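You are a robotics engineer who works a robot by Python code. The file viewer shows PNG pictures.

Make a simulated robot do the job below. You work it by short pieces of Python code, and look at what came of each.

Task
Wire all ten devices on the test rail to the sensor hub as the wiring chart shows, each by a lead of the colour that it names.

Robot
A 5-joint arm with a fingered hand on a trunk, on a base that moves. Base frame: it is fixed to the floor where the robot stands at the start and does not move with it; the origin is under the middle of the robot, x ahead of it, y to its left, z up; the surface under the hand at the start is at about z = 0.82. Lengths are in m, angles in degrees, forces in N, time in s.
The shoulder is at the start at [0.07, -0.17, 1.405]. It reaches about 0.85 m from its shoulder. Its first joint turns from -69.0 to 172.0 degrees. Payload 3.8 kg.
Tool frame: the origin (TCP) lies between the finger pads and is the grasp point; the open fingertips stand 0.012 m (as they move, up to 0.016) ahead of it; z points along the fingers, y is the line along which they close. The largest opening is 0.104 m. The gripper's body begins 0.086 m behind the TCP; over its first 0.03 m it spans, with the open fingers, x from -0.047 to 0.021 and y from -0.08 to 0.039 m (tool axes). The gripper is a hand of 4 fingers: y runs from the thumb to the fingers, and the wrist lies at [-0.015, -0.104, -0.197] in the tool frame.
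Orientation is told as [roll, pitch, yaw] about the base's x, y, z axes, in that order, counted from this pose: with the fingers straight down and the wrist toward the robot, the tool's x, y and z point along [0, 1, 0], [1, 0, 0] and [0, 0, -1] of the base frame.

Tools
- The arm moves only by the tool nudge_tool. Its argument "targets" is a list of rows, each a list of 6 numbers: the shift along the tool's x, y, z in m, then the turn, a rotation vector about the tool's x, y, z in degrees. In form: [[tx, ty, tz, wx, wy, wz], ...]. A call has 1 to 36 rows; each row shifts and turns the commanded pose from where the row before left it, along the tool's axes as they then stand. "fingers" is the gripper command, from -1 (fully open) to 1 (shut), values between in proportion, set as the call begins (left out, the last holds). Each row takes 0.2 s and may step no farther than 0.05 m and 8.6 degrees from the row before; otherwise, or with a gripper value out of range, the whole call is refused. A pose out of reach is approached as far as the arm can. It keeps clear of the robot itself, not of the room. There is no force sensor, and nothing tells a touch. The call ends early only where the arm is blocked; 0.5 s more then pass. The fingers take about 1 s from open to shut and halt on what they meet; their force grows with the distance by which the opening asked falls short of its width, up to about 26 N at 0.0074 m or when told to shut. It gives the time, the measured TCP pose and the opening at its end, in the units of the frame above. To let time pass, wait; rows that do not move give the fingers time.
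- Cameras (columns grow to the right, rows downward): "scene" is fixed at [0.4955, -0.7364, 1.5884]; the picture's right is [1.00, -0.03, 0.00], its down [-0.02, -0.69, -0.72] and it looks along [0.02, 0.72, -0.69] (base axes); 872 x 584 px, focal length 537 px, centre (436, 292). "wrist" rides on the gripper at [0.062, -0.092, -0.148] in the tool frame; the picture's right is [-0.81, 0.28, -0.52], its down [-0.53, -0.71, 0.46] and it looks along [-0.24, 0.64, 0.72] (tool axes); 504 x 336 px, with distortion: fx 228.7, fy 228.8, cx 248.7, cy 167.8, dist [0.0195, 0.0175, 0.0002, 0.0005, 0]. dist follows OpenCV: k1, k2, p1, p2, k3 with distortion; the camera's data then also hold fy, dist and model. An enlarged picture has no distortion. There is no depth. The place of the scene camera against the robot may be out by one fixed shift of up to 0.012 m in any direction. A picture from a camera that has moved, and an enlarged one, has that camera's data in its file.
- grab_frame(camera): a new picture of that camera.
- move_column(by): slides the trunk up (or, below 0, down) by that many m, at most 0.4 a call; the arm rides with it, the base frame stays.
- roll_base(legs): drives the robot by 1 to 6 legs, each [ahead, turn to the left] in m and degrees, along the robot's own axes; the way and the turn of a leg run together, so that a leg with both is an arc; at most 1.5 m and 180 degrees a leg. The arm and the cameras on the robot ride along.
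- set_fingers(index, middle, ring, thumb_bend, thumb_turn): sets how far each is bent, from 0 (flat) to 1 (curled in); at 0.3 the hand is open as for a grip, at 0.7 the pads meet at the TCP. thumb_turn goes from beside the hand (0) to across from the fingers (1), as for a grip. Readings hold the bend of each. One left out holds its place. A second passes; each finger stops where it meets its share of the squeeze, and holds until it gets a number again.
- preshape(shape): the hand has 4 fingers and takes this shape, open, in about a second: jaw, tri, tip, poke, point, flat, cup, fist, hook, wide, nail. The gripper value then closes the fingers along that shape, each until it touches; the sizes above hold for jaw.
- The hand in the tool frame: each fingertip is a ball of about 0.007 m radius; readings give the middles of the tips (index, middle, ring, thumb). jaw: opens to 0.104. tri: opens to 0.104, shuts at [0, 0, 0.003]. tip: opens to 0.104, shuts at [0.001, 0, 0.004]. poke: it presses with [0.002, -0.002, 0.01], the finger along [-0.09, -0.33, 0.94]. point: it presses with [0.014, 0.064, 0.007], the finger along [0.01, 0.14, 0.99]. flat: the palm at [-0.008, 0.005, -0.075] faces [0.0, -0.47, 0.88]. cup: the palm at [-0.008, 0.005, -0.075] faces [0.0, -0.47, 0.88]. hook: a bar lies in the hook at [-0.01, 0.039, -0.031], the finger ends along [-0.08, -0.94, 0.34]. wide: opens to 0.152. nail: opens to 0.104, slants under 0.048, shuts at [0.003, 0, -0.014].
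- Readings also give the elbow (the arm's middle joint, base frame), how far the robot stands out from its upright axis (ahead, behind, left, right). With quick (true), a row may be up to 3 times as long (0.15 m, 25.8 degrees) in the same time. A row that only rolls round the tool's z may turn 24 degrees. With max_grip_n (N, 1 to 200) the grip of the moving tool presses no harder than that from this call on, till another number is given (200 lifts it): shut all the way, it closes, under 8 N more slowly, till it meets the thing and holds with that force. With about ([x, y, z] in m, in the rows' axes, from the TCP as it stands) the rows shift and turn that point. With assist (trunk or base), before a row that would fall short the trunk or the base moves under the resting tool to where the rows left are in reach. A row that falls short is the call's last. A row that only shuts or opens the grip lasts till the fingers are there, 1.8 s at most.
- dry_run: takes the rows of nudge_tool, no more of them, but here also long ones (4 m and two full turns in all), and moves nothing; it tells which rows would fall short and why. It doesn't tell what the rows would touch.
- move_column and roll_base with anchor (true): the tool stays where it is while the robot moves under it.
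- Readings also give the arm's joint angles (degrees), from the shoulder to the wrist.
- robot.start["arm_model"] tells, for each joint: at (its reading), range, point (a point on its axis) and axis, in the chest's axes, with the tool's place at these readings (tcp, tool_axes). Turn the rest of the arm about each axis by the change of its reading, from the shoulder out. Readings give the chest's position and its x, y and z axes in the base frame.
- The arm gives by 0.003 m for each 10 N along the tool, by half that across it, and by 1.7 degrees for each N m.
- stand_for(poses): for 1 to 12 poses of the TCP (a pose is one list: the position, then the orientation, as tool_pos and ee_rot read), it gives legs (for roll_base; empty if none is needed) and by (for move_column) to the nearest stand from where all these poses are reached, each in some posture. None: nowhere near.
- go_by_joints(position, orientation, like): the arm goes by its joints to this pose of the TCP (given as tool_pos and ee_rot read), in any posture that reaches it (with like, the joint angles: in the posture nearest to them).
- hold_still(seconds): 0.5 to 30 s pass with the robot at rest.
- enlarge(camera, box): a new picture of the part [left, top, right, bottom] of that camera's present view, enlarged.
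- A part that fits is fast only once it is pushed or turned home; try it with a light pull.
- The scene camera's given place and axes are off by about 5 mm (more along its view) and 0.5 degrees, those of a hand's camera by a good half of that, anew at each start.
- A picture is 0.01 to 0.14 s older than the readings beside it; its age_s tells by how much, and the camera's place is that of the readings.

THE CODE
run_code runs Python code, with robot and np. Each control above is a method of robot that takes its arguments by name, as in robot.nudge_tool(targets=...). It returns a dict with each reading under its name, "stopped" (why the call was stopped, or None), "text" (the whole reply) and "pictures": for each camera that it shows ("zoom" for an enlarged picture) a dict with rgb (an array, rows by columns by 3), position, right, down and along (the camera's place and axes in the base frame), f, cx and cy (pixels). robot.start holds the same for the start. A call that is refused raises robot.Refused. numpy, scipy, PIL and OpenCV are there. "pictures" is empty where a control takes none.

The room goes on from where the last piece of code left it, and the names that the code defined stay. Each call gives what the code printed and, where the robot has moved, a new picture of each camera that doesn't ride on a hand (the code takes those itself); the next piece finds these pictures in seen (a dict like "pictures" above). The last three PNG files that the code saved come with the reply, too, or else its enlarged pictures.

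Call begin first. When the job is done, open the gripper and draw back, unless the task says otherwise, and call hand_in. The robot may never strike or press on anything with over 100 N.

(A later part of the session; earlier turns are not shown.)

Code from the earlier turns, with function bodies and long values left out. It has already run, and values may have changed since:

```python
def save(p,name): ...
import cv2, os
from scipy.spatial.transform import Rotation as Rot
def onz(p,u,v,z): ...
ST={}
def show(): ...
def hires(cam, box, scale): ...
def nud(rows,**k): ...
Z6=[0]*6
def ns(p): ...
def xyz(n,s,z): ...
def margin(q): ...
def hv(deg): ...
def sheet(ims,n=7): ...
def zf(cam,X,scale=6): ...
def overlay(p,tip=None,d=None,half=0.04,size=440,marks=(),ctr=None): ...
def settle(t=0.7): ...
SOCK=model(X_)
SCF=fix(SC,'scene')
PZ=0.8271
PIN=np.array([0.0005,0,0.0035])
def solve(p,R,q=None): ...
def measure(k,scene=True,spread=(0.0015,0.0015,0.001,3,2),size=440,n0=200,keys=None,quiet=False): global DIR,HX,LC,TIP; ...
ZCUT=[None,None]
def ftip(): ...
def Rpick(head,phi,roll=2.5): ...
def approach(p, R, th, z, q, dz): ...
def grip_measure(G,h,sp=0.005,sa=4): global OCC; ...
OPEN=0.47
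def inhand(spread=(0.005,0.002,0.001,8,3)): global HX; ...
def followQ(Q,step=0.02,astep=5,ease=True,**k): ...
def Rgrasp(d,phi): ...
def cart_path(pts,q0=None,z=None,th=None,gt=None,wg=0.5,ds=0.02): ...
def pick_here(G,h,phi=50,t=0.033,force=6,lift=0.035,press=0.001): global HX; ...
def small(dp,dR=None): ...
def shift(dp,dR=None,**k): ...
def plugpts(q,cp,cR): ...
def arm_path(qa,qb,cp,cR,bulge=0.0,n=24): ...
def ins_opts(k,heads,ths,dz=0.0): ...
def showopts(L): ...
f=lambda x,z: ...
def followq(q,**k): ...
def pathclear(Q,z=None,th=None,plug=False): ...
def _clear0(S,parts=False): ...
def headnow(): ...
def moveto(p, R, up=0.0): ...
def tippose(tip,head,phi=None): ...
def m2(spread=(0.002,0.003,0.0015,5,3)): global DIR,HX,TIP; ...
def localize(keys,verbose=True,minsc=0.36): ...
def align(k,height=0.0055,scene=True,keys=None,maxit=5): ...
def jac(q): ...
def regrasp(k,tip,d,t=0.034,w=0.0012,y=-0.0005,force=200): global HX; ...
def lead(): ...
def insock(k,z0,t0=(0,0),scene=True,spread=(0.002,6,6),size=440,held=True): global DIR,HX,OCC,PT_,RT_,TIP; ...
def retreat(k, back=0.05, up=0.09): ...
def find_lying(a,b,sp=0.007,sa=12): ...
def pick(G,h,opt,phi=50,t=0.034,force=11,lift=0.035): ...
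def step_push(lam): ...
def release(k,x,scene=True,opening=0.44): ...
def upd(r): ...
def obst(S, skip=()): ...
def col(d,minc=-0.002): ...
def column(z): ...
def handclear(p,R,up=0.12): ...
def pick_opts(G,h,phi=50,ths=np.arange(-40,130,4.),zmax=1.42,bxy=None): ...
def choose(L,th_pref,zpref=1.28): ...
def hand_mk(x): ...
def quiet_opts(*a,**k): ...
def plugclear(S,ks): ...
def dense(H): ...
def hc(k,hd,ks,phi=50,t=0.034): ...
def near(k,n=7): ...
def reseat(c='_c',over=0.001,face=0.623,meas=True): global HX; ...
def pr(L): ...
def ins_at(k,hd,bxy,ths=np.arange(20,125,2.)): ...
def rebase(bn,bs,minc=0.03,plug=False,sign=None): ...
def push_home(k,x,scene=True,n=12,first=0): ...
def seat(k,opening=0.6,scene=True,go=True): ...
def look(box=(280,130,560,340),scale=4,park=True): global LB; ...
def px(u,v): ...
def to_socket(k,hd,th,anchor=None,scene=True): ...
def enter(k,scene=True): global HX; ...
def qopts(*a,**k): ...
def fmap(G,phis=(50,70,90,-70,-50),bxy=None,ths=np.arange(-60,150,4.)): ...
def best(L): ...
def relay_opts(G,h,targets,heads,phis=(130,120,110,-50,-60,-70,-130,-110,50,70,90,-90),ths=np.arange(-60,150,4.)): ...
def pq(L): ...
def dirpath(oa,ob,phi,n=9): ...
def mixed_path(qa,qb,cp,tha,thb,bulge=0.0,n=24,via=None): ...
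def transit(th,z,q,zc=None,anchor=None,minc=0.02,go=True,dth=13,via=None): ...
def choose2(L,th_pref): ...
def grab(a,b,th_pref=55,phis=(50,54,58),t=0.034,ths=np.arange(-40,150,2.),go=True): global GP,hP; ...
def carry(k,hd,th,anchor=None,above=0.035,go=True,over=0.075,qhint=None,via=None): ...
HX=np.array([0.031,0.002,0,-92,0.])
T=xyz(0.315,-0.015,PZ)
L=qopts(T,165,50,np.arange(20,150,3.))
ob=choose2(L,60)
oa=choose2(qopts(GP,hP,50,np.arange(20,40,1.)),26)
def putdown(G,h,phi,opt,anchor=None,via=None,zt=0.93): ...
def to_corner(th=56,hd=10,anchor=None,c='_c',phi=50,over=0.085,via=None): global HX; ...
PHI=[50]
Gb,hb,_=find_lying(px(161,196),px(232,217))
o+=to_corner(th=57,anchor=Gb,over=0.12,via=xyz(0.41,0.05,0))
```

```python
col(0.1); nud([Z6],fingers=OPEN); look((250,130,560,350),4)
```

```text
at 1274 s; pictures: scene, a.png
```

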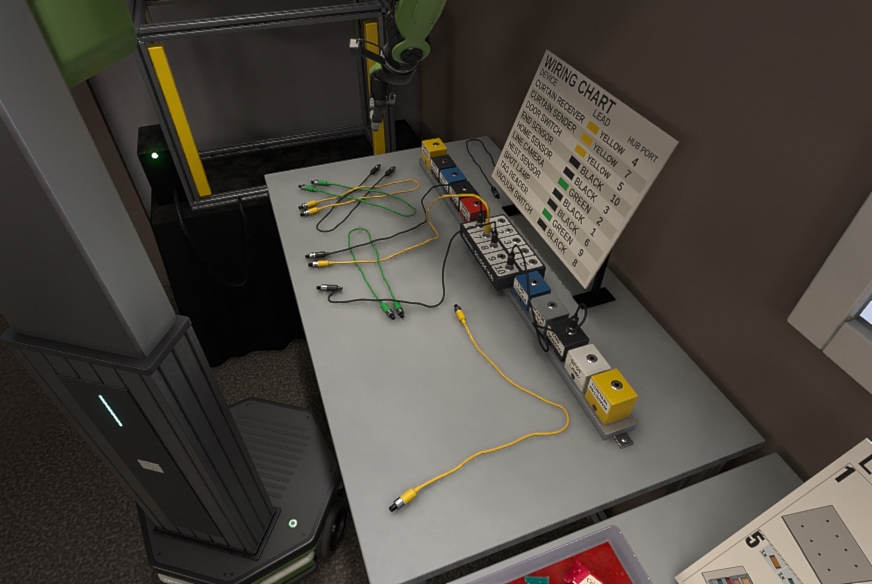

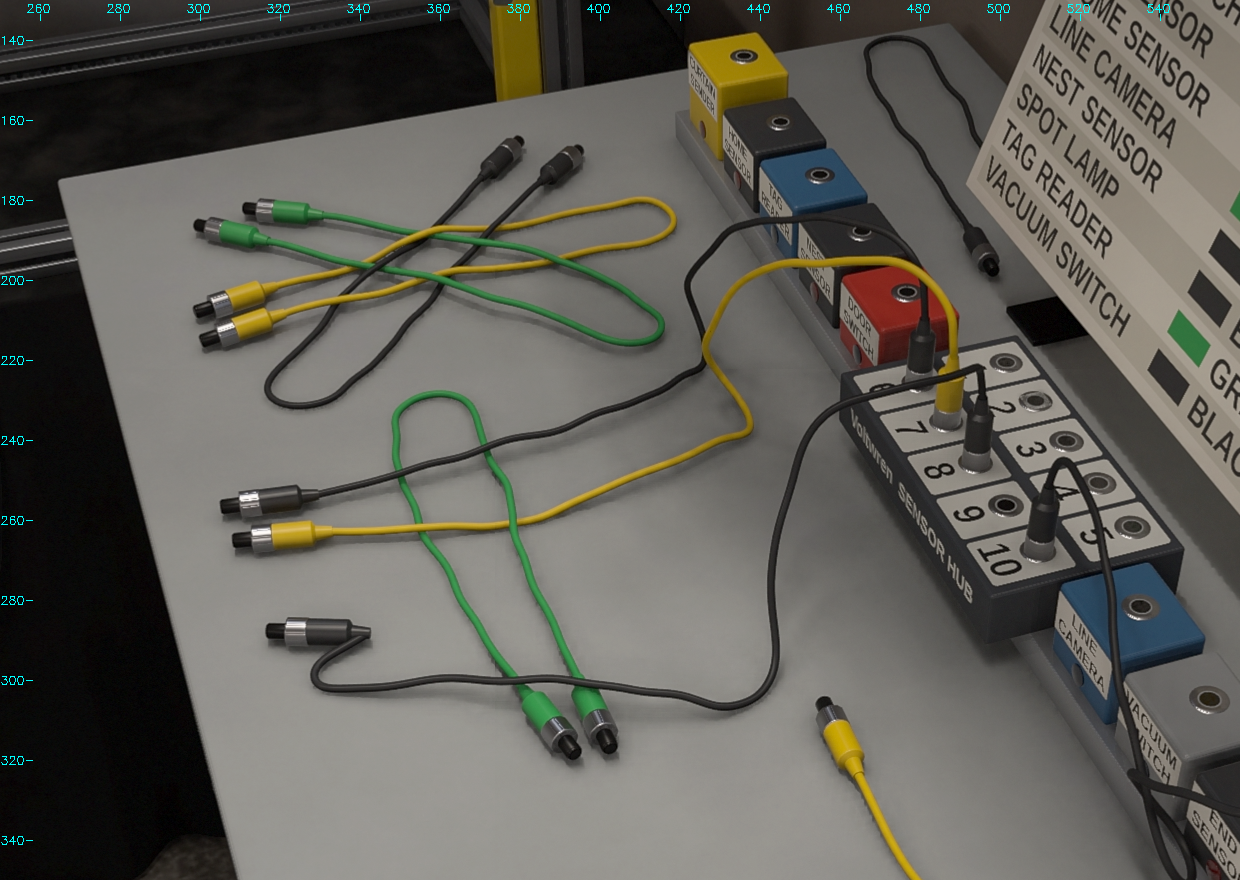

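```python
p=hires('scene',[315,172,405,222],6); im=np.clip(255*(p['rgb']/255.)**0.6,0,255).astype(np.uint8); save(cv2.resize(im,None,fx=3,fy=3,interpolation=cv2.INTER_CUBIC),'/tmp/a.png')
```

```text
at 1274 s; pictures: a.png
```

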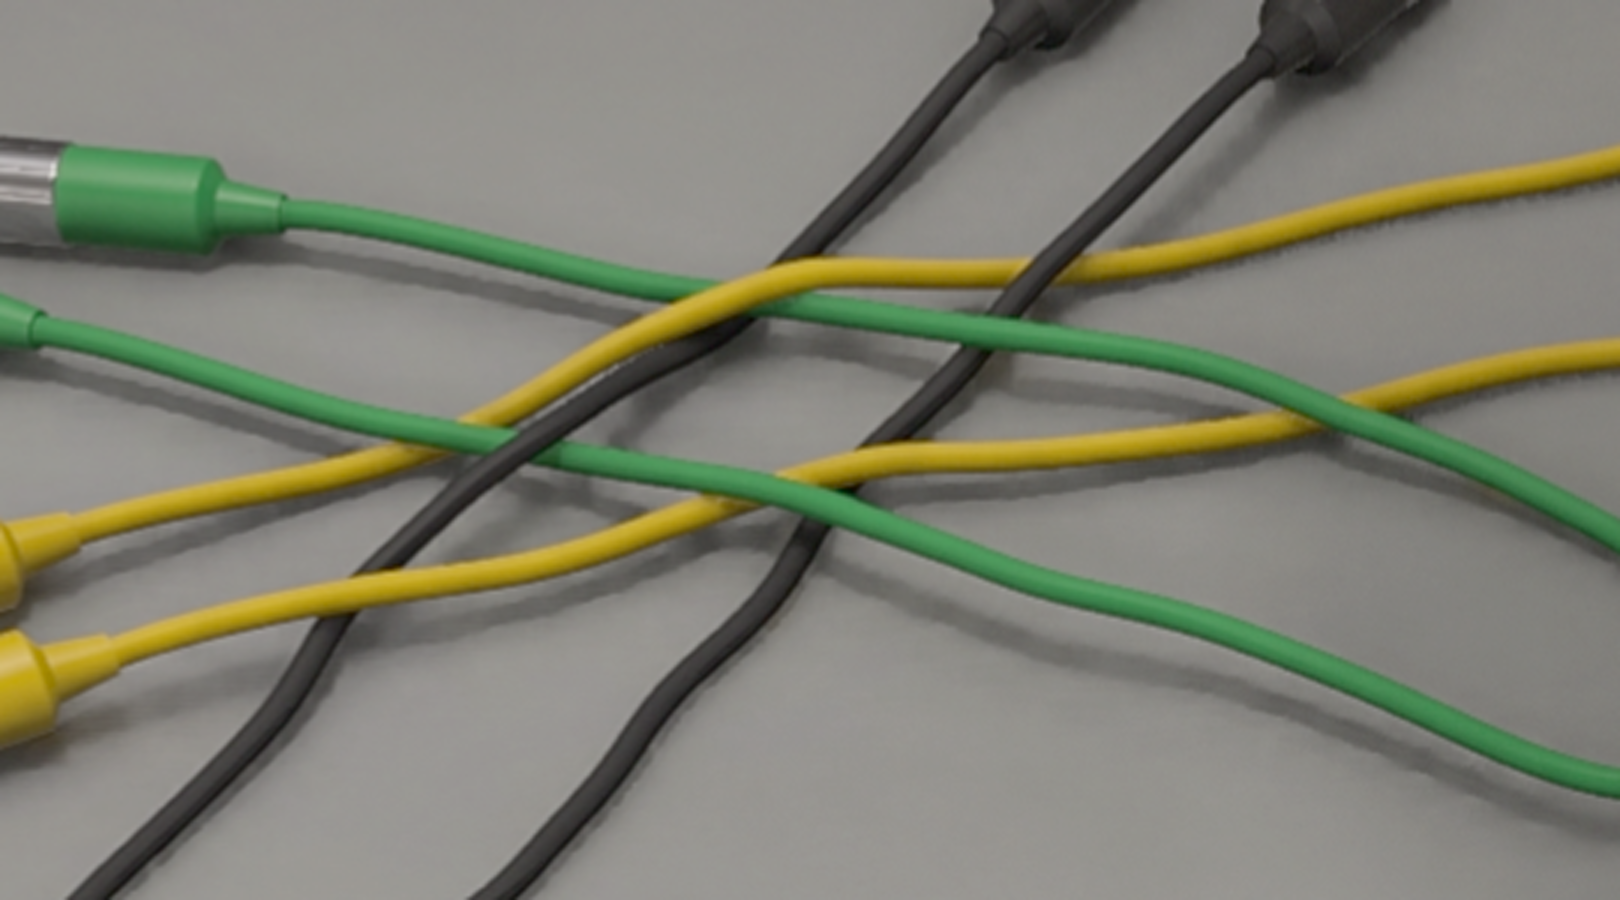

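```python
ims=[]
def snap(tag):
    ft=np.array(ST['r']['fingertips']); print(tag,ST['r']['opening'],np.round(ft*1000,1).tolist(),ST['r']['bend'])
    c=ST['p']+ST['R']@np.array([0,0,-0.012]); ims.append(overlay(zf('wrist',c,2.5),ctr=c,half=0.05,size=400)); ims.append(overlay(zf('scene',c,6),ctr=c,half=0.05,size=400))
nud([Z6]*3,fingers=0.73); snap('tip .73')
upd(robot.preshape(shape='nail'))
for f in(0.2,0.5,0.73): nud([Z6]*5,fingers=f); snap('nail %.2f'%f)
save(sheet(ims[0::2]+ims[1::2],4),'/tmp/a.png')
```

```text
tip .73 0.0121 [[0.5, 13.3, 4.2], [-9.0, -4.1, -47.1], [-24.8, -7.3, -55.4], [0.5, -14.9, 3.2]] [0.64, 0.93, 0.95, 0.66, 1.0]
nail 0.20 0.0428 [[1.6, 28.4, -13.8], [-8.0, -2.5, -46.8], [-24.8, -7.3, -55.4], [1.3, -29.2, -14.9]] [0.64, 0.93, 0.95, 0.41, 1.0]
nail 0.50 0.0262 [[1.7, 19.5, -14.6], [-8.4, -3.9, -46.9], [-24.8, -7.3, -55.4], [1.8, -21.4, -15.8]] [0.71, 0.93, 0.95, 0.5, 1.0]
nail 0.73 0.0142 [[3.5, 13.4, -14.6], [-8.4, -3.9, -46.9], [-24.6, -6.9, -56.5], [3.2, -15.0, -15.3]] [0.73, 0.93, 0.95, 0.5, 1.0]
at 1282 s; pictures: scene, a.png
```

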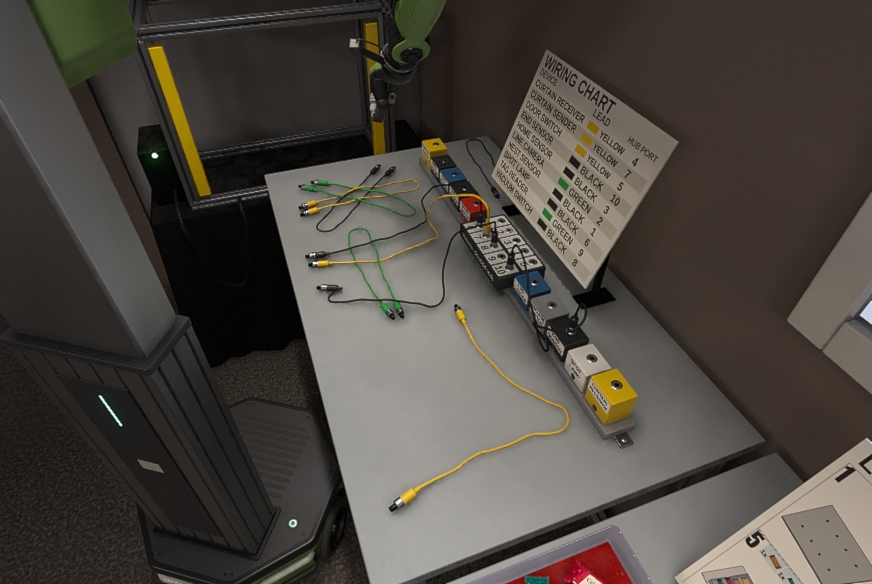

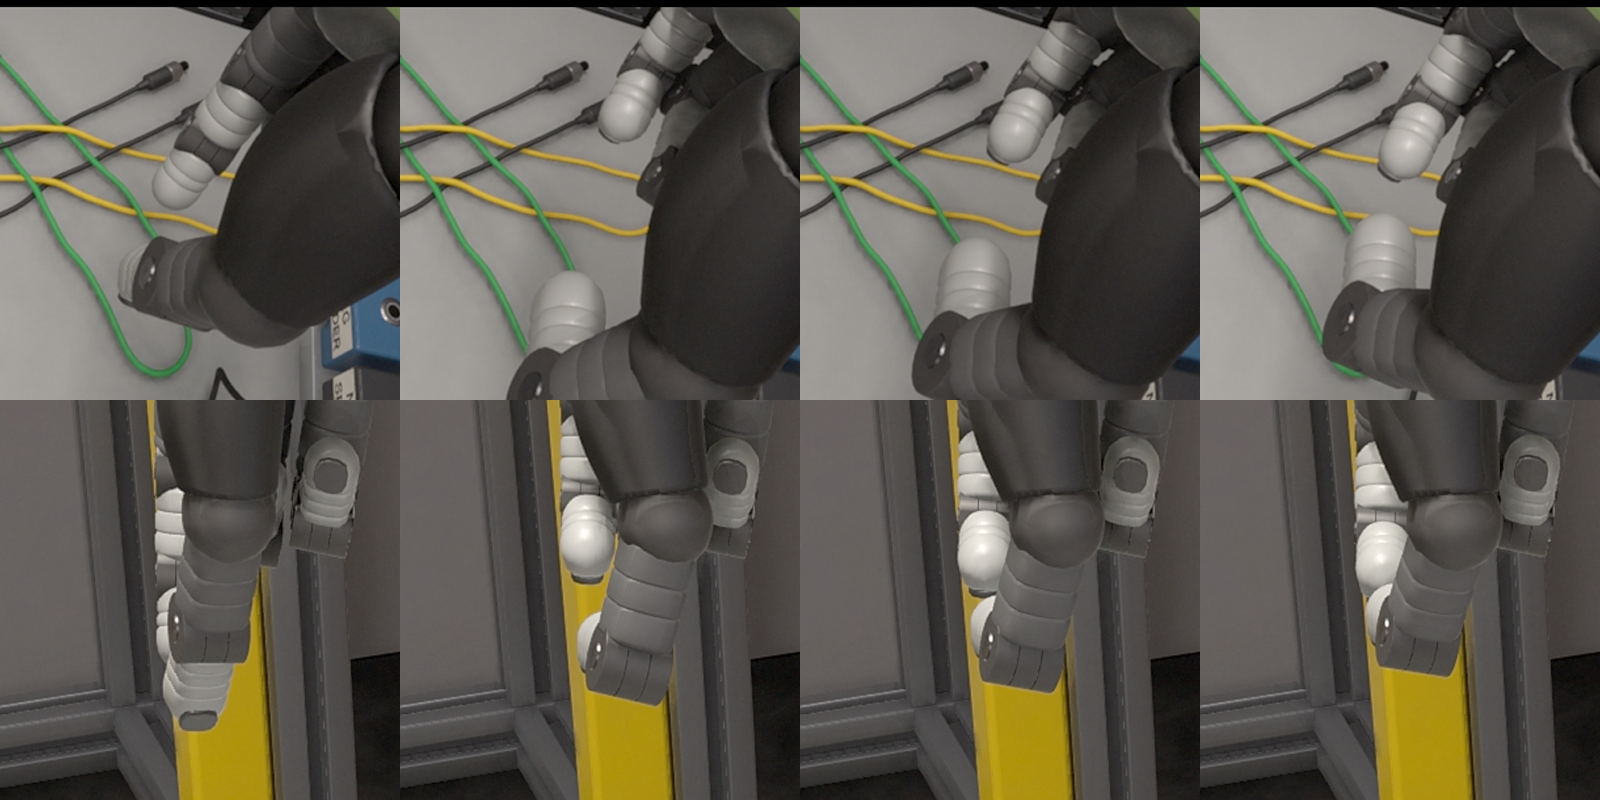

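```python
ims=[]
upd(robot.preshape(shape='tri'))
for f in(0.47,0.73): nud([Z6]*5,fingers=f); snap('tri %.2f'%f)
save(sheet(ims,4),'/tmp/a.png')
zp=lambda u,v:(315+u/18,172+v/18)
for nm,uv in dict(G2a_Y3b=(450,432),G2a_K4a=(525,445),Y3a_K4a=(350,595),triple=(770,295),K4b_Y3b=(1045,275),K4b_G2b=(985,330),K4b_Y3a=(870,462),G2b_Y3a=(1330,410)).items(): print(nm,np.round(ns(onz(SCF,*zp(*uv),0.828))[:2],3))
PLG={}
for nm,(a,b) in dict(G2a=((195,224),(268,241)),G2b=((243,208),(322,215)),Y3b=((193,310),(275,286)),Y3a=((200,342),(287,312)),K4a=((523,139),(483,176)),K4b=((583,148),(538,187))).items():
    print(nm,end=' '); PLG[nm]=find_lying(px(*a),px(*b))[:2]
for nm,uv in dict(K4loop=(290,405),G2loop=(660,325),Y3loop=(675,215)).items(): print(nm,np.round(ns(onz(SCF,*px(*uv),0.823))[:2],3))
```

```text
tri 0.47 0.0285 [[8.8, 20.5, 3.7], [-9.1, 21.1, 3.4], [-24.6, -6.9, -56.5], [-0.7, -21.1, 2.8]] [0.6, 0.59, 0.95, 0.6, 1.0]
tri 0.73 0.0134 [[8.5, 12.8, 5.0], [-9.1, 14.6, 3.5], [-25.6, -7.9, -54.8], [-0.1, -15.4, 2.9]] [0.64, 0.65, 0.95, 0.65, 1.0]
G2a_Y3b [0.406 0.312]
G2a_K4a [0.415 0.305]
Y3a_K4a [0.384 0.277]
triple [0.456 0.331]
K4b_Y3b [0.495 0.322]
K4b_G2b [0.483 0.311]
K4b_Y3a [0.459 0.284]
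G2b_Y3a [0.524 0.275]
G2a plug [0.3406 0.3728 0.8271] head 157.3 [1.96]
G2b plug [0.3774 0.3875 0.8271] head 169.0 [1.98]
Y3b plug [0.3303 0.3022 0.8271] head -150.0 [2.07]
Y3a plug [0.3291 0.2711 0.8271] head -149.3 [1.87]
K4a plug [0.5197 0.4017 0.8271] head 64.1 [2.08]
K4b plug [0.5541 0.3793 0.8271] head 60.0 [1.67]
K4loop [0.335 0.188]
G2loop [0.565 0.191]
Y3loop [0.614 0.306]
at 1287 s; pictures: scene, a.png
```

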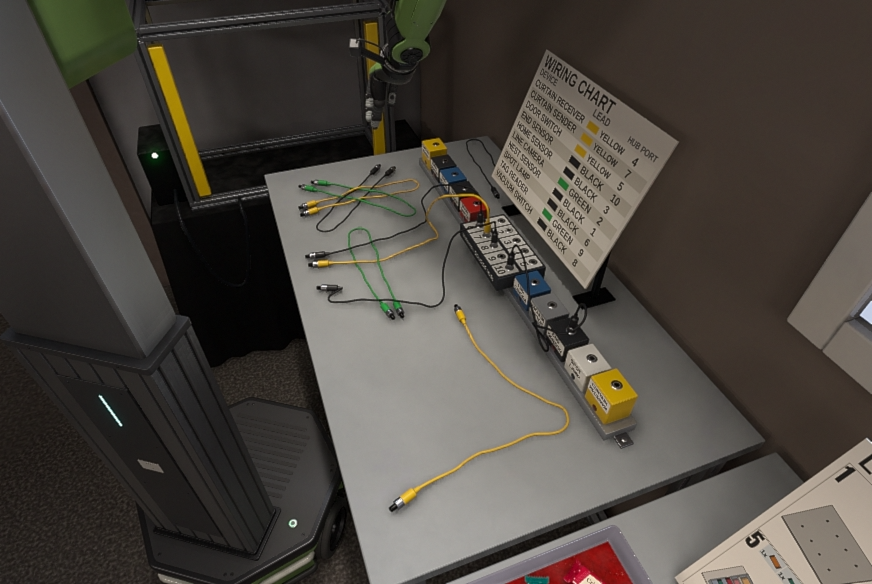

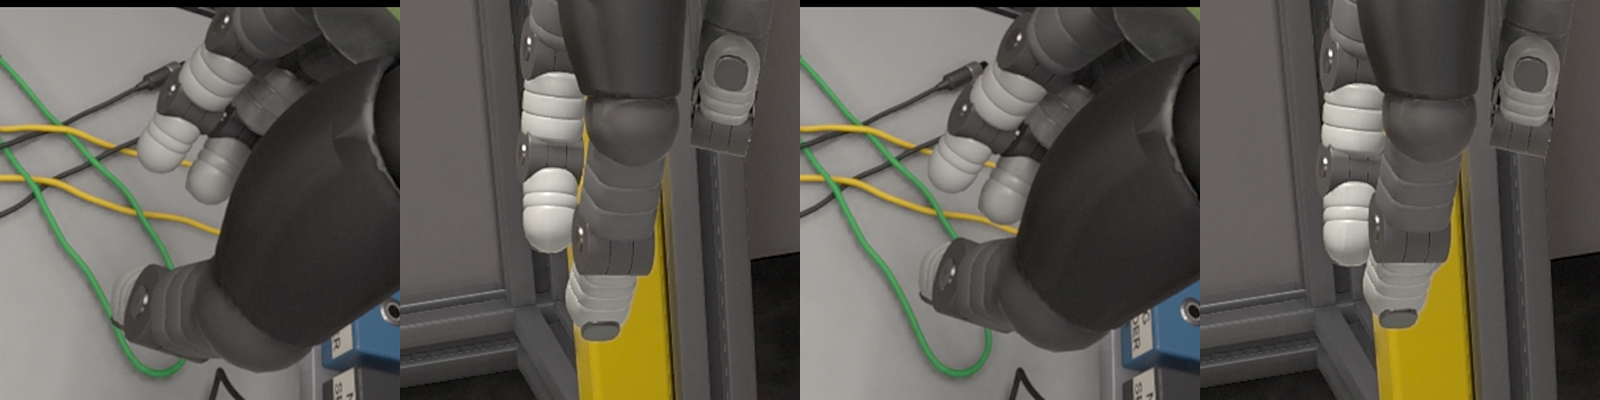

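```python
ths=np.arange(40,175,3.)
T1=xyz(0.322,0.243,PZ); T2=xyz(0.44,0.44,PZ)
for bn,bs in((None,None),(-0.08,-0.03),(-0.01,0.1),(-0.08,0.1),(-0.01,-0.15)):
    b=None if bn is None else xyz(bn,bs,0)[:2]; print(bn,bs)
    for phi in(90,-90):
        print('  ',phi,'G2a',best(qopts(*PLG['G2a'],phi,ths,bxy=b)),'put',[best(qopts(T1,hh,phi,ths,bxy=b)) for hh in(205,215,225)],'Y3b',best(qopts(*PLG['Y3b'],phi,ths,bxy=b)),'put',[best(qopts(T2,hh,phi,ths,bxy=b)) for hh in(110,130,150,170)])
```

```text
None None
   90 G2a (6, 38) put [(10, 13), (11, 10), (12, 11)] Y3b (11, 14) put [(4, 40), (5, 51), (4, 47), (3, 12)]
   -90 G2a (0, 0) put [(0, 0), (0, 0), (0, 0)] Y3b (0, 0) put [(0, 0), (0, 0), (0, 0), (0, 0)]
-0.08 -0.03
   90 G2a (4, 41) put [(12, 16), (13, 16), (14, 16)] Y3b (12, 16) put [(4, 46), (4, 54), (4, 41), (7, 17)]
   -90 G2a (0, 0) put [(0, 0), (0, 0), (0, 0)] Y3b (0, 0) put [(0, 0), (0, 0), (0, 0), (0, 0)]
-0.01 0.1
   90 G2a (2, 12) put [(7, 6), (3, 5), (3, 6)] Y3b (10, 7) put [(5, 38), (7, 46), (4, 44), (8, 15)]
   -90 G2a (0, 0) put [(0, 0), (0, 0), (0, 0)] Y3b (0, 0) put [(0, 0), (0, 0), (0, 0), (0, 0)]
-0.08 0.1
   90 G2a (5, 35) put [(13, 12), (7, 14), (5, 14)] Y3b (13, 15) put [(5, 42), (5, 54), (2, 32), (16, 15)]
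   -90 G2a (0, 0) put [(0, 0), (0, 0), (0, 0)] Y3b (0, 0) put [(0, 0), (0, 0), (0, 0), (0, 0)]
-0.01 -0.15
   90 G2a (5, 50) put [(11, 16), (12, 16), (12, 15)] Y3b (12, 16) put [(4, 41), (5, 49), (4, 48), (2, 6)]
   -90 G2a (0, 0) put [(0, 0), (0, 0), (0, 0)] Y3b (0, 0) put [(0, 0), (0, 0), (0, 0), (0, 0)]
at 1287 s; pictures: none, as the robot has not moved
```

```python
ths=np.arange(60,175,2.)
pq(qopts(*PLG['G2a'],90,ths)); print(); pq(qopts(T1,222,90,np.arange(60,175,4.))); print(); pq(qopts(*PLG['Y3b'],90,np.arange(60,175,4.))); print(); pq(qopts(T2,140,90,ths))
```

```text
th 100 z 1.233 [  1.  20. 121. -93.  37.] m 21 g 1.4
  th 102 z 1.266 [ -3.  22. 117. -87.  41.] m 26 g 1.9
  th 104 z 1.292 [ -6.  24. 114. -82.  45.] m 29 g 2.4
  th 106 z 1.313 [ -9.  25. 111. -77.  48.] m 32 g 2.9
  th 108 z 1.330 [-11.  27. 109. -74.  52.] m 34 g 3.5
  th 110 z 1.345 [-13.  28. 107. -71.  55.] m 36 g 4.2
  th 112 z 1.358 [-15.  30. 105. -68.  58.] m 38 g 4.8
  th 114 z 1.368 [-17.  31. 104. -66.  62.] m 40 g 5.6
  th 140 z 1.376 [-55.  59. 105. -54. 121.] m 10 g 3.7

  th 92 z 1.173 [-50. 119. 134. -20.  87.] m 9 g 2.0
  th 96 z 1.206 [-54. 110. 132. -21.  80.] m 11 g 2.2
  th 100 z 1.235 [-56. 101. 129. -21.  74.] m 9 g 2.3
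  th 104 z 1.262 [-58.  92. 126. -21.  69.] m 7 g 2.4
  th 108 z 1.288 [-59.  84. 123. -19.  64.] m 6 g 2.4
  th 112 z 1.313 [-60.  76. 119. -17.  59.] m 6 g 2.3
  th 116 z 1.337 [-60.  69. 114. -14.  55.] m 5 g 2.3
  th 120 z 1.363 [-60.  62. 109. -11.  52.] m 6 g 2.2
  th 124 z 1.388 [-59.  56. 103.  -8.  49.] m 7 g 2.0
  th 128 z 1.415 [-58.  49.  97.  -4.  46.] m 8 g 1.9

  th 100 z 1.192 [-52. 116. 130. -28.  99.] m 14 g 2.2
  th 104 z 1.221 [-54. 106. 128. -28.  93.] m 12 g 2.3
  th 108 z 1.249 [-55.  96. 125. -28.  86.] m 10 g 2.4
  th 112 z 1.277 [-56.  87. 121. -27.  80.] m 9 g 2.3
  th 116 z 1.305 [-56.  78. 117. -25.  74.] m 9 g 2.2
  th 120 z 1.335 [-55.  69. 112. -22.  69.] m 10 g 2.0
  th 124 z 1.367 [-54.  61. 106. -18.  64.] m 11 g 1.9
  th 128 z 1.402 [-52.  53.  98. -14.  60.] m 13 g 1.7

  th 100 z 1.205 [ 19.  26. 100. -95.  47.] m 19 g 0.8
  th 102 z 1.256 [ 14.  27.  95. -87.  51.] m 28 g 1.2
  th 104 z 1.295 [ 10.  28.  90. -80.  54.] m 34 g 1.5
  th 106 z 1.326 [  8.  29.  86. -75.  57.] m 40 g 1.8
  th 108 z 1.353 [  6.  29.  82. -70.  60.] m 45 g 2.1
  th 110 z 1.377 [  5.  30.  78. -65.  62.] m 49 g 2.4
  th 112 z 1.397 [  3.  31.  74. -61.  65.] m 53 g 2.7
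  th 114 z 1.416 [  2.  31.  70. -58.  67.] m 54 g 3.0
at 1287 s; pictures: none, as the robot has not moved
```

```python
oa=qopts(*PLG['G2a'],90,[103.])[0]; ob=qopts(T1,222,90,[103.])[0]; pq([oa,ob]); dirpath(oa,ob,90)
OPEN=0.55
o=pick(*PLG['G2a'],oa,phi=90,t=0.029,force=14,lift=0.028); save(sheet(o,len(o)),'/tmp/b.png'); show()
transit(ob[0],ob[1],ob[2],ST['cp'][2],go=False,minc=0.005)
```

```text
th 103 z 1.280 [ -4.  23. 116. -84.  43.] m 28 g 2.1
  th 103 z 1.255 [-58.  95. 127. -21.  70.] m 8 g 2.4
[(157, 0, -87), (159, -3, -84), (164, -7, -78), (171, -10, -74), (179, -12, -72), (-170, -12, -73), (-159, -11, -76), (-148, -6, -82), (-138, 0, -87)]
 pick offset [ -4.3   3.7 -16.2] head 157.4 [1.06]
 pick offset [ 1.2  0.4 -7.6] head 156.8 [1.0]
HX [28.4  3.5 -0.2 82.4  6.3] [1.13] open 0.0098 [  8.4  10.9   4.    0.2 -14.4   3. ]
t 1306.5 p [0.2014, 0.4632, 0.8568] e [0.2, 2.5, 67.2] q [ -3.8  22.6 116.3 -85.3  42.6] chest [0.0012, -0.0316, 1.2991] th 102.87 open 0.0098
 transit: zc 1.299 turns 0 clear 0.018 far 0.00 n 0.32..0.34 s 0.24..0.38 z 0.86..0.87
at 1307 s; pictures: scene, b.png
```

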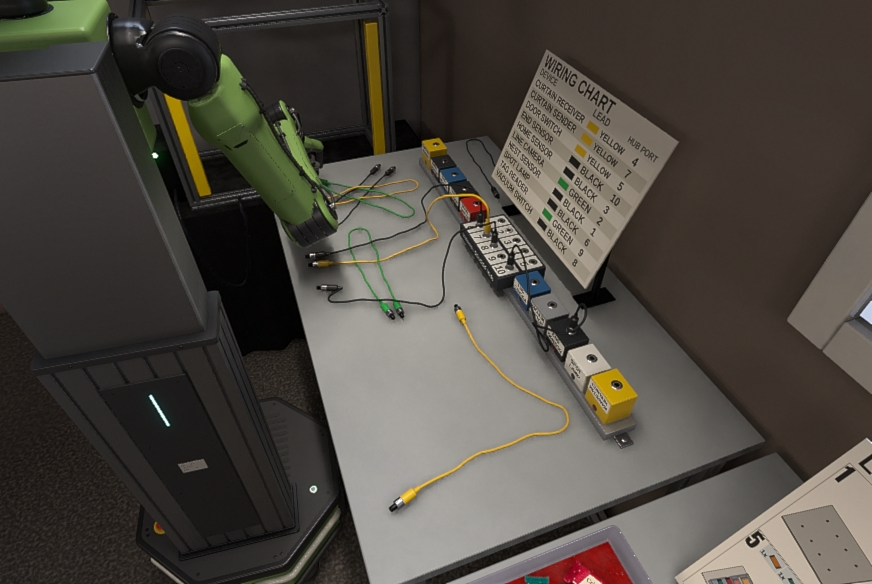

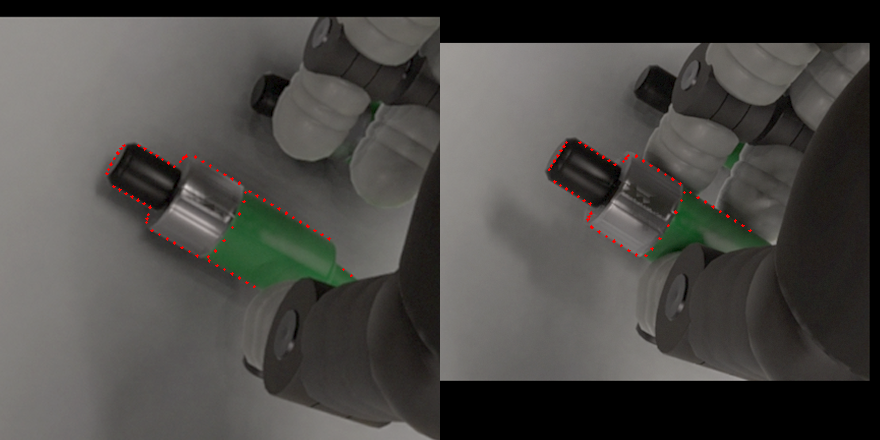

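```python
def putlow(G,h,phi,opt,dz=0.008,via=None,opening=0.52):
    th,z,q,_=opt; R=Rpick(h,phi); zc=max(ST['cp'][2]+dz,z+0.035); transit(th,z,q,zc,via=via,minc=0.008,dth=7)
    print('open',ST['r']['opening']); q,z=solve(G-R@PIN,R,q); followQ([q]); column(z+0.015); col(-0.0115); nud([Z6]*3,fingers=opening); col(0.02); col(min(0.1,1.483-ST['cp'][2])); settle(0.5)
HX=np.array([0.029,0.003,0,88,0.]); putlow(T1,222,90,ob,via=xyz(0.318,0.31,0)); look((270,150,450,270),6)
```

```text
transit: zc 1.307 turns 0 clear 0.029 far 0.00 n 0.32..0.34 s 0.24..0.38 z 0.86..0.88
open 0.0106
at 1325 s; pictures: scene, a.png
```

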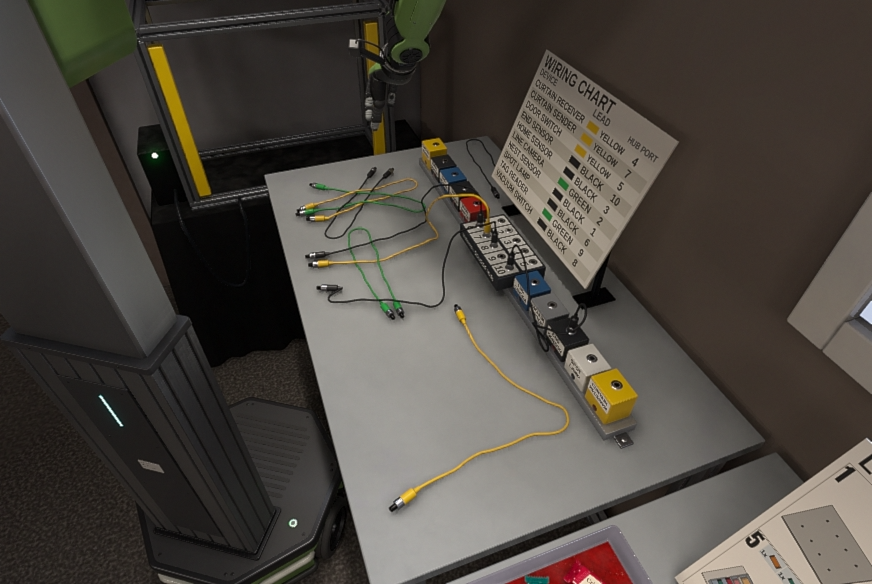

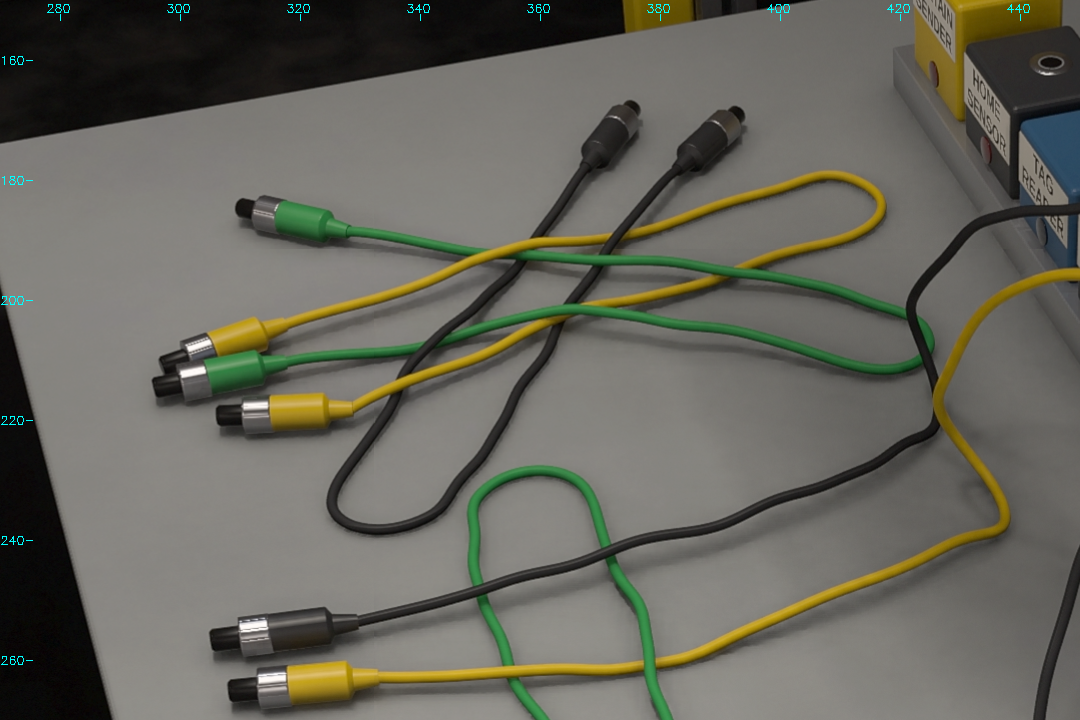

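```python
Gy,hy,o=find_lying(px(160,362),px(288,324)); Gg,hg,o2=find_lying(px(153,385),px(288,361)); save(sheet(o+o2,2),'/tmp/a.png')
print('hook',np.round(ns(onz(SCF,*px(615,235),0.828)),3),'K4a',np.round(ns(onz(SCF,*px(640,102),0.827)),3),'gap',(Gg-Gy)@hv(hy+90),(Gg-Gy)@hv(hy))
T2=xyz(0.46,0.44,PZ); pq(qopts(Gy,hy,90,np.arange(90,130,3.))); print(); pq(qopts(T2,118,90,np.arange(80,130,2.)))
```

```text
plug [0.3243 0.2917 0.8271] head -148.1 [1.91]
plug [0.3191 0.2702 0.8271] head -162.2 [1.63]
hook [0.491 0.314 0.828] K4a [0.531 0.418 0.827] gap 0.019646904119152108 0.009990245998042834
  th 99 z 1.190 [-52. 115. 131. -27.  97.] m 12 g 2.2
  th 102 z 1.213 [-53. 108. 130. -28.  92.] m 12 g 2.3
  th 105 z 1.234 [-55. 101. 128. -28.  87.] m 11 g 2.4
  th 108 z 1.255 [-56.  94. 125. -28.  82.] m 10 g 2.4
  th 111 z 1.275 [-56.  87. 123. -27.  78.] m 9 g 2.3
  th 114 z 1.297 [-57.  80. 120. -25.  73.] m 9 g 2.2
  th 117 z 1.318 [-56.  73. 116. -23.  69.] m 9 g 2.2
  th 120 z 1.341 [-56.  67. 112. -21.  65.] m 10 g 2.0
  th 123 z 1.365 [-55.  61. 107. -18.  62.] m 10 g 1.9
  th 126 z 1.389 [-54.  55. 102. -15.  59.] m 12 g 1.8
  th 129 z 1.415 [-52.  50.  96. -11.  56.] m 13 g 1.7

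  th 106 z 1.195 [  19.   34.   97. -106.   70.] m 9 g 0.7
  th 108 z 1.254 [ 13.  34.  91. -96.  74.] m 18 g 1.0
  th 110 z 1.296 [ 10.  34.  86. -90.  78.] m 25 g 1.3
  th 112 z 1.331 [  7.  34.  81. -84.  81.] m 31 g 1.6
  th 114 z 1.361 [  6.  34.  76. -78.  83.] m 36 g 1.8
  th 116 z 1.387 [  5.  35.  71. -73.  86.] m 41 g 2.0
  th 118 z 1.411 [  4.  35.  65. -69.  88.] m 46 g 2.3
at 1325 s; pictures: a.png
```

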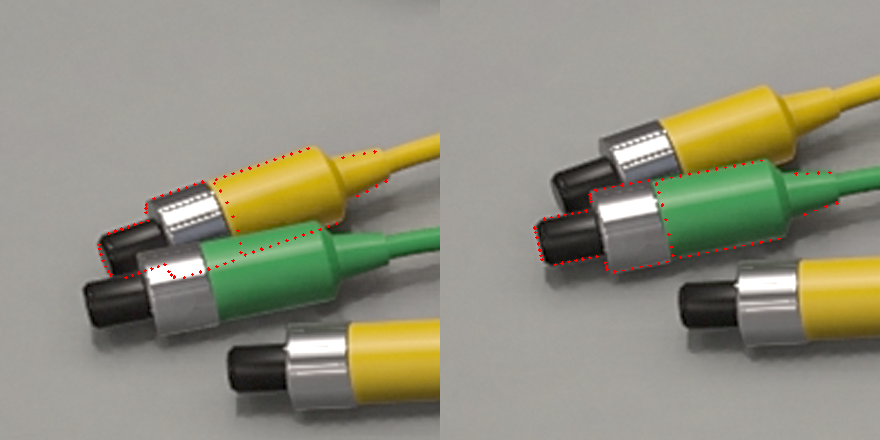

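```python
def pick_here(G,h,phi=50,t=0.033,force=6,lift=0.035,press=0.001,slide=0.0,minsc=0.7):
    global HX
    ims=[]
    for i in range(2):
        G,h,s,o,pt,Rt=grip_measure(G,h,sp=0.006 if i==0 else 0.003,sa=8 if i==0 else 2); ims+=o
        if s[0]<minsc: save(sheet(ims,len(ims)),'/tmp/a.png'); raise RuntimeError(('fit',s))
        dp=G+(0.033-t-slide)*hv(h)-(pt+Rt@PIN); print(' pick offset',np.round(ns(dp)*1000,1),'head %.1f'%h,s)
        dR=Rpick(h,phi)@Rt.T; ang=np.degrees(Rot.from_matrix(dR).magnitude())
        if i==0:
            if np.linalg.norm(dp[:2])>0.0008 or ang>2.5: shift(dp*[1,1,0],dR if ang>2.5 else None)
            col(dp[2]+(0.006 if slide==0 else 0.011)); settle(0.5)
        else:
            if np.linalg.norm(dp[:2])>0.0008: shift(dp*[1,1,0])
            if slide==0: col((dp[2]-0.006)/2-press)
            else:
                col((dp[2]-0.011)/2+0.003); n=3
                for j in range(n): shift(hv(h)*slide/n)
                col(-0.003-press)
    nud([Z6],fingers=1,max_grip_n=force); col(0.008); col(lift-0.008); settle(0.5)
    HX=np.array([t,0.0025,0,phi,0.]); return ims
def pick(G,h,opt,phi=50,t=0.034,force=11,lift=0.035,slide=0.0,opening=None,minsc=0.7):
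    th,z,q,_=opt; R=Rpick(h,phi); nud([Z6],fingers=OPEN if opening is None else opening); approach(G-(t+slide-0.033)*hv(h)*(slide>0)-R@PIN,R,th,z,q,0.019); settle(0.5)
    o=pick_here(G,h,phi=phi,t=t,force=force,lift=lift,press=0.001,slide=slide,minsc=minsc); return o[:1]+inhand()
oa=qopts(Gy,hy,90,[109.])[0]; ob=qopts(T2,118,90,[109.])[0]; pq([oa,ob]); dirpath(oa,ob,90)
o=pick(Gy,hy,oa,phi=90,t=0.030,force=14,lift=0.03,slide=0.018,opening=0.6); save(sheet(o,len(o)),'/tmp/b.png'); show()
```

```text
th 109 z 1.261 [-56.  91. 125. -27.  81.] m 9 g 2.3
  th 109 z 1.276 [ 11.  34.  89. -93.  76.] m 22 g 1.2
[(-148, 0, -87), (-161, -6, -81), (-176, -9, -75), (169, -9, -71), (155, -6, -70), (143, -3, -72), (133, -1, -77), (124, 0, -84), (118, 0, -87)]
 pick offset [  0.3  -1.7 -18.8] head -150.0 [1.64]
 pick offset [ -0.    0.6 -10.7] head -150.3 [1.73]
HX [26.2 -7.7 -3.4 72.6  5.8] [0.43] open 0.004 [  9.6   4.1   4.1  -2.3 -18.6   3.5]
t 1345.0 p [0.2107, 0.3787, 0.8607] e [0.2, 2.5, 122.1] q [-55.9  92.8 125.9 -28.2  81.6] chest [0.0012, -0.032, 1.2859] th 108.52 open 0.004
at 1345 s; pictures: scene, b.png
```

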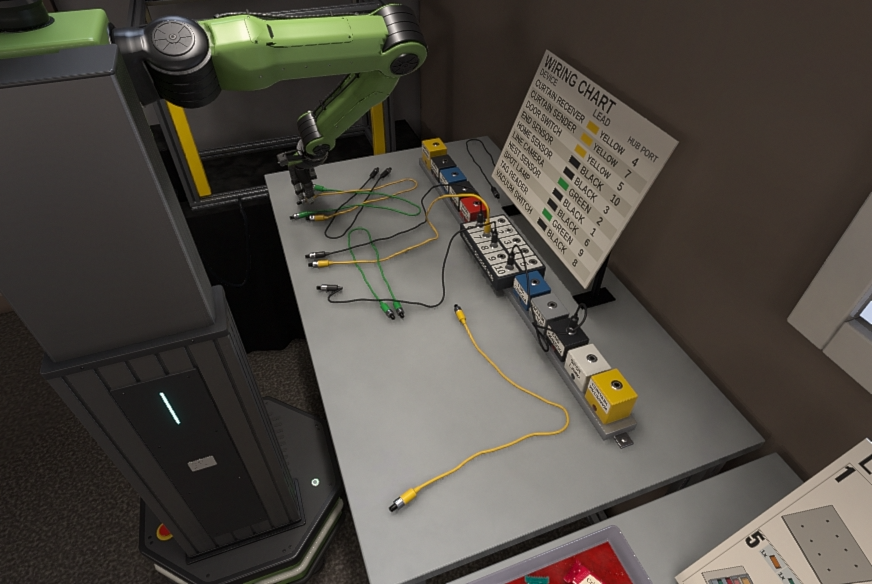

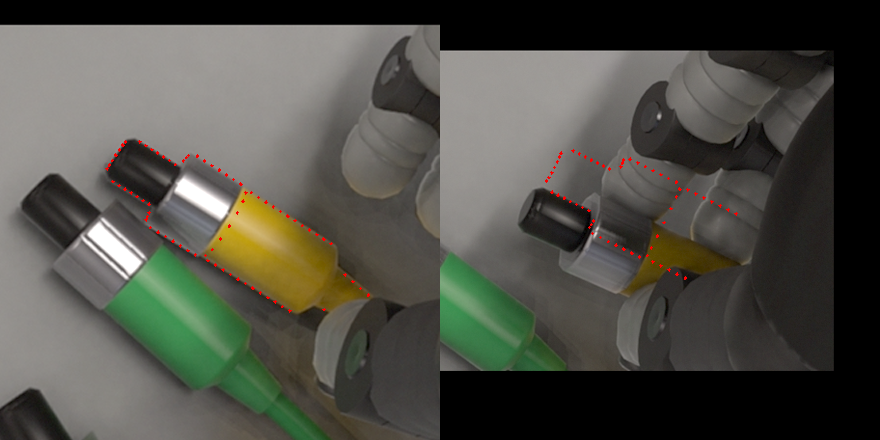

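```python
y=ST['R'][:,1]*[1,1,0]; shift(y*0.018); col(-0.015); col(-0.0125); nud([Z6]*3,fingers=0.5); col(0.017); settle(0.6)
g=ST['p']+ST['R']@PIN; g[2]=PZ; g=g-y*0.004
G1,h1,s,o,pt,Rt=grip_measure(g,hy,sp=0.01,sa=14); print(ns(G1),h1,s,ns(G1-g)); p=zf('wrist',g,2); save(sheet(o+[overlay(p,ctr=g,half=0.07)],2),'/tmp/a.png')
```

```text
[0.3207 0.3104 0.8271] -153.63966630360198 [1.25] [0.0027 0.0058 0.    ]
at 1352 s; pictures: scene, a.png
```

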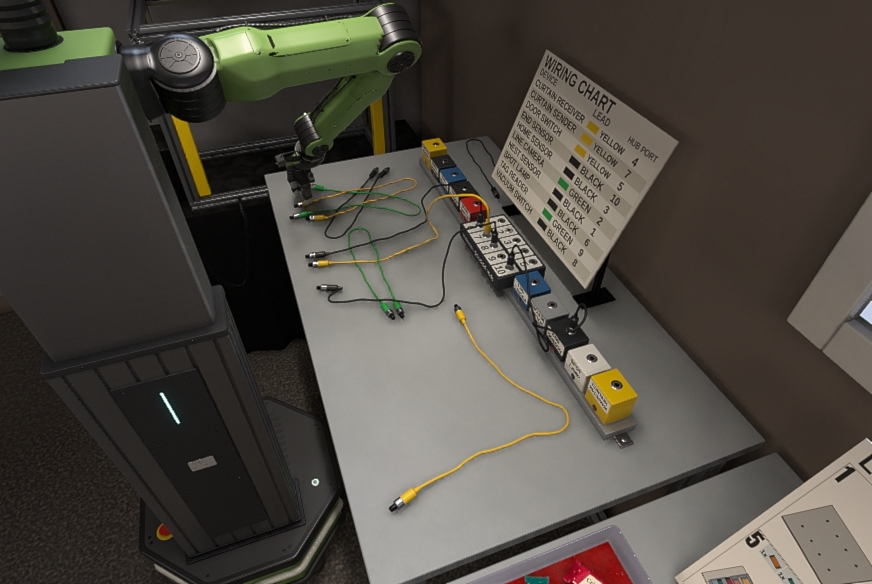

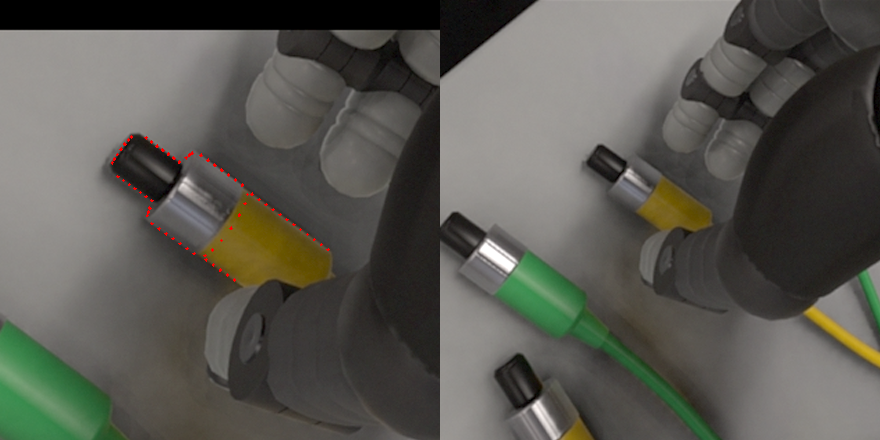

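```python
o=pick_here(G1,h1,phi=90,t=0.029,force=14,lift=0.035); o=o[:1]+inhand(); save(sheet(o,len(o)),'/tmp/b.png')
ft=np.array(ST['r']['fingertips']); assert ft[0,1]-ft[3,1]>0.024
HX=np.array([0.029,0.003,0,88,0.]); ob=qopts(T2,118,90,[round(ST['th'])])[0]
putlow(T2,118,90,ob,dz=0.012,via=xyz(0.375,0.40,0)); look((270,140,450,260),6)
```

```text
pick offset [  0.6   3.  -18.4] head -153.6 [1.24]
 pick offset [ 0.2 -0.2 -5.8] head -153.8 [1.05]
HX [27.7  3.3  2.3 89.1  5.2] [1.1] open 0.0096 [  8.4  13.9   3.9  -0.5 -11.    2.5]
 transit: zc 1.312 turns 0 clear 0.030 far 0.00 n 0.32..0.46 s 0.31..0.44 z 0.87..0.91
open 0.0083
  followq short [-41. 100. 111. -14.  97.] want [-50. 110. 115.   0. 100.]
at 1383 s; pictures: scene, b.png, a.png
```

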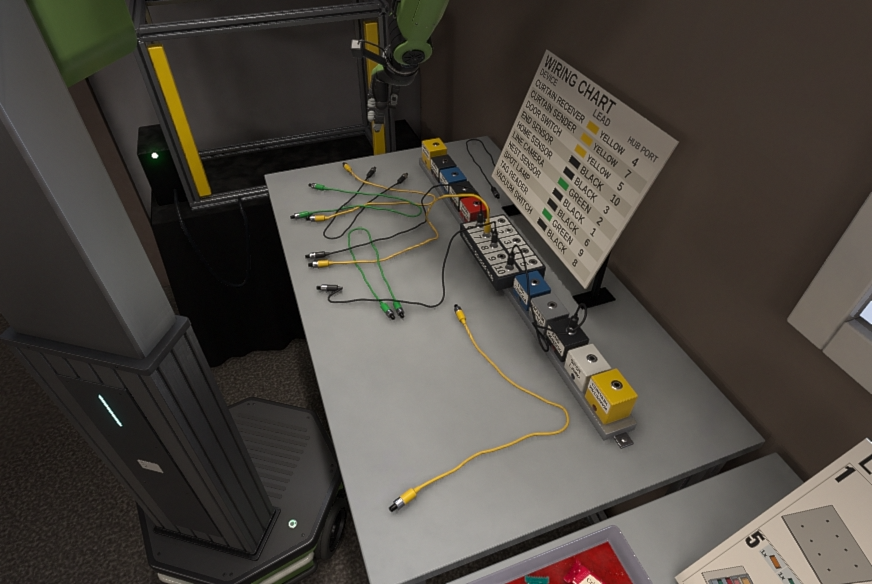

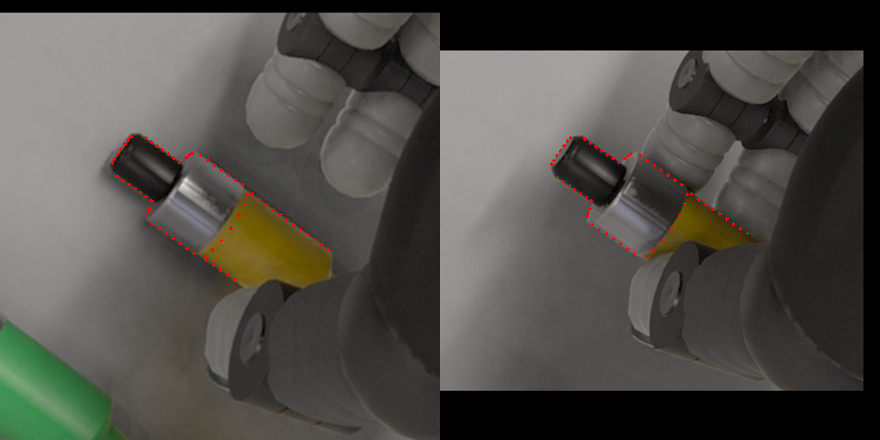

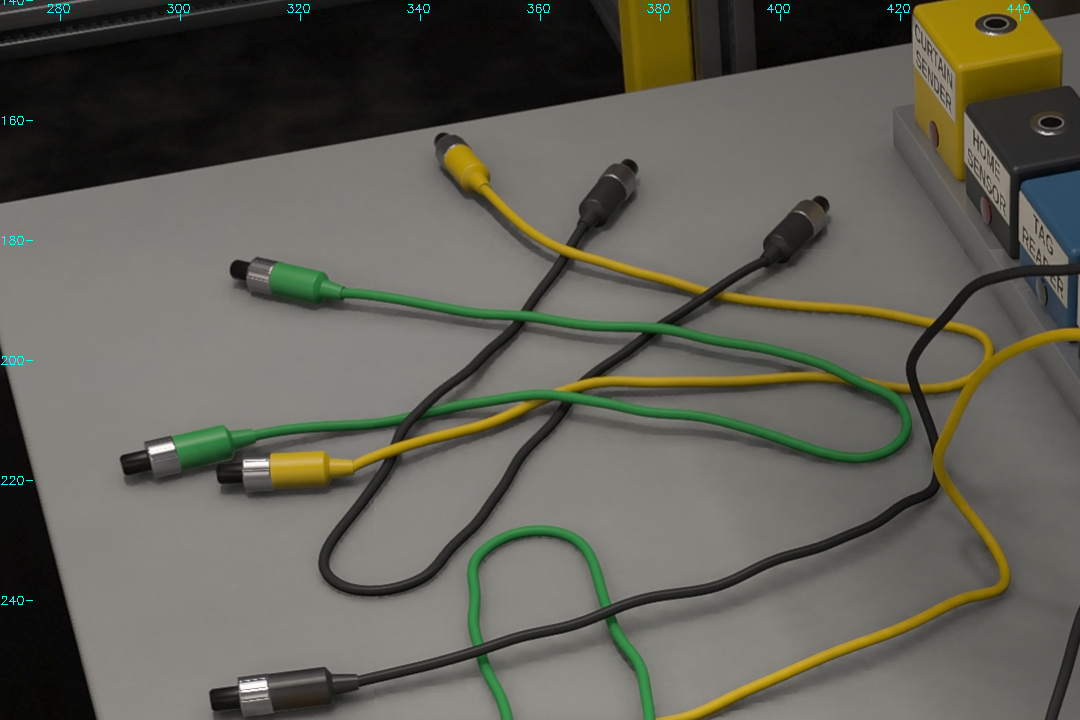

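```python
upd(robot.preshape(shape='tip')); OPEN=0.47; nud([Z6]*3,fingers=OPEN)
SOCK['_l']=xyz(0.652-0.0072-0.016,0.386,0.840); HX=np.array([0.034,0.0025,0,50,0])
for hd in(-8,-12,-16,-20):
    L=ins_opts('_l',[hd],np.arange(80,130,3.)); print(hd,[(int(o['th']),round(o['z'],2),round(o['g'],1),int(margin(o['q']))) for o in L])
c=xyz(0.66,0.38,0.87); p=zf('scene',c); E=[xyz(0.652,s_,z_) for s_ in(0.33,0.391) for z_ in np.linspace(0.833,0.896,8)]+[xyz(0.703,0.391,0.896),xyz(0.703,0.33,0.896)]
save(overlay(p,ctr=c,half=0.07,size=600,marks=[np.array(E)]),'/tmp/b.png')
o=grab(px(230,267),px(345,293),100,go=False)
```

```text
-8 [(95, np.float64(1.19), np.float64(3.9), 47)]
-12 [(101, np.float64(1.2), np.float64(3.9), 47), (104, np.float64(1.22), np.float64(4.7), 48), (122, np.float64(1.29), np.float64(3.5), 11)]
-16 [(104, np.float64(1.2), np.float64(3.2), 44), (107, np.float64(1.23), np.float64(3.7), 48), (110, np.float64(1.25), np.float64(4.1), 50), (113, np.float64(1.26), np.float64(4.3), 47), (116, np.float64(1.28), np.float64(4.5), 40), (119, np.float64(1.29), np.float64(4.5), 33), (122, np.float64(1.3), np.float64(4.5), 26), (125, np.float64(1.31), np.float64(4.3), 19), (128, np.float64(1.32), np.float64(4.0), 12)]
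-20 [(107, np.float64(1.21), np.float64(2.7), 42), (110, np.float64(1.23), np.float64(3.1), 45), (113, np.float64(1.26), np.float64(3.5), 48), (116, np.float64(1.28), np.float64(3.7), 45), (119, np.float64(1.29), np.float64(3.9), 39), (122, np.float64(1.31), np.float64(4.0), 33), (125, np.float64(1.32), np.float64(4.1), 28), (128, np.float64(1.33), np.float64(4.2), 23)]
plug [0.3662 0.3706 0.8271] head 157.4 [1.99]
phi 50
  th 106 z 1.222 [-40.  74. 115. -22. 128.] m 25 g 1.6
at 1386 s; pictures: scene, b.png, a.png
```

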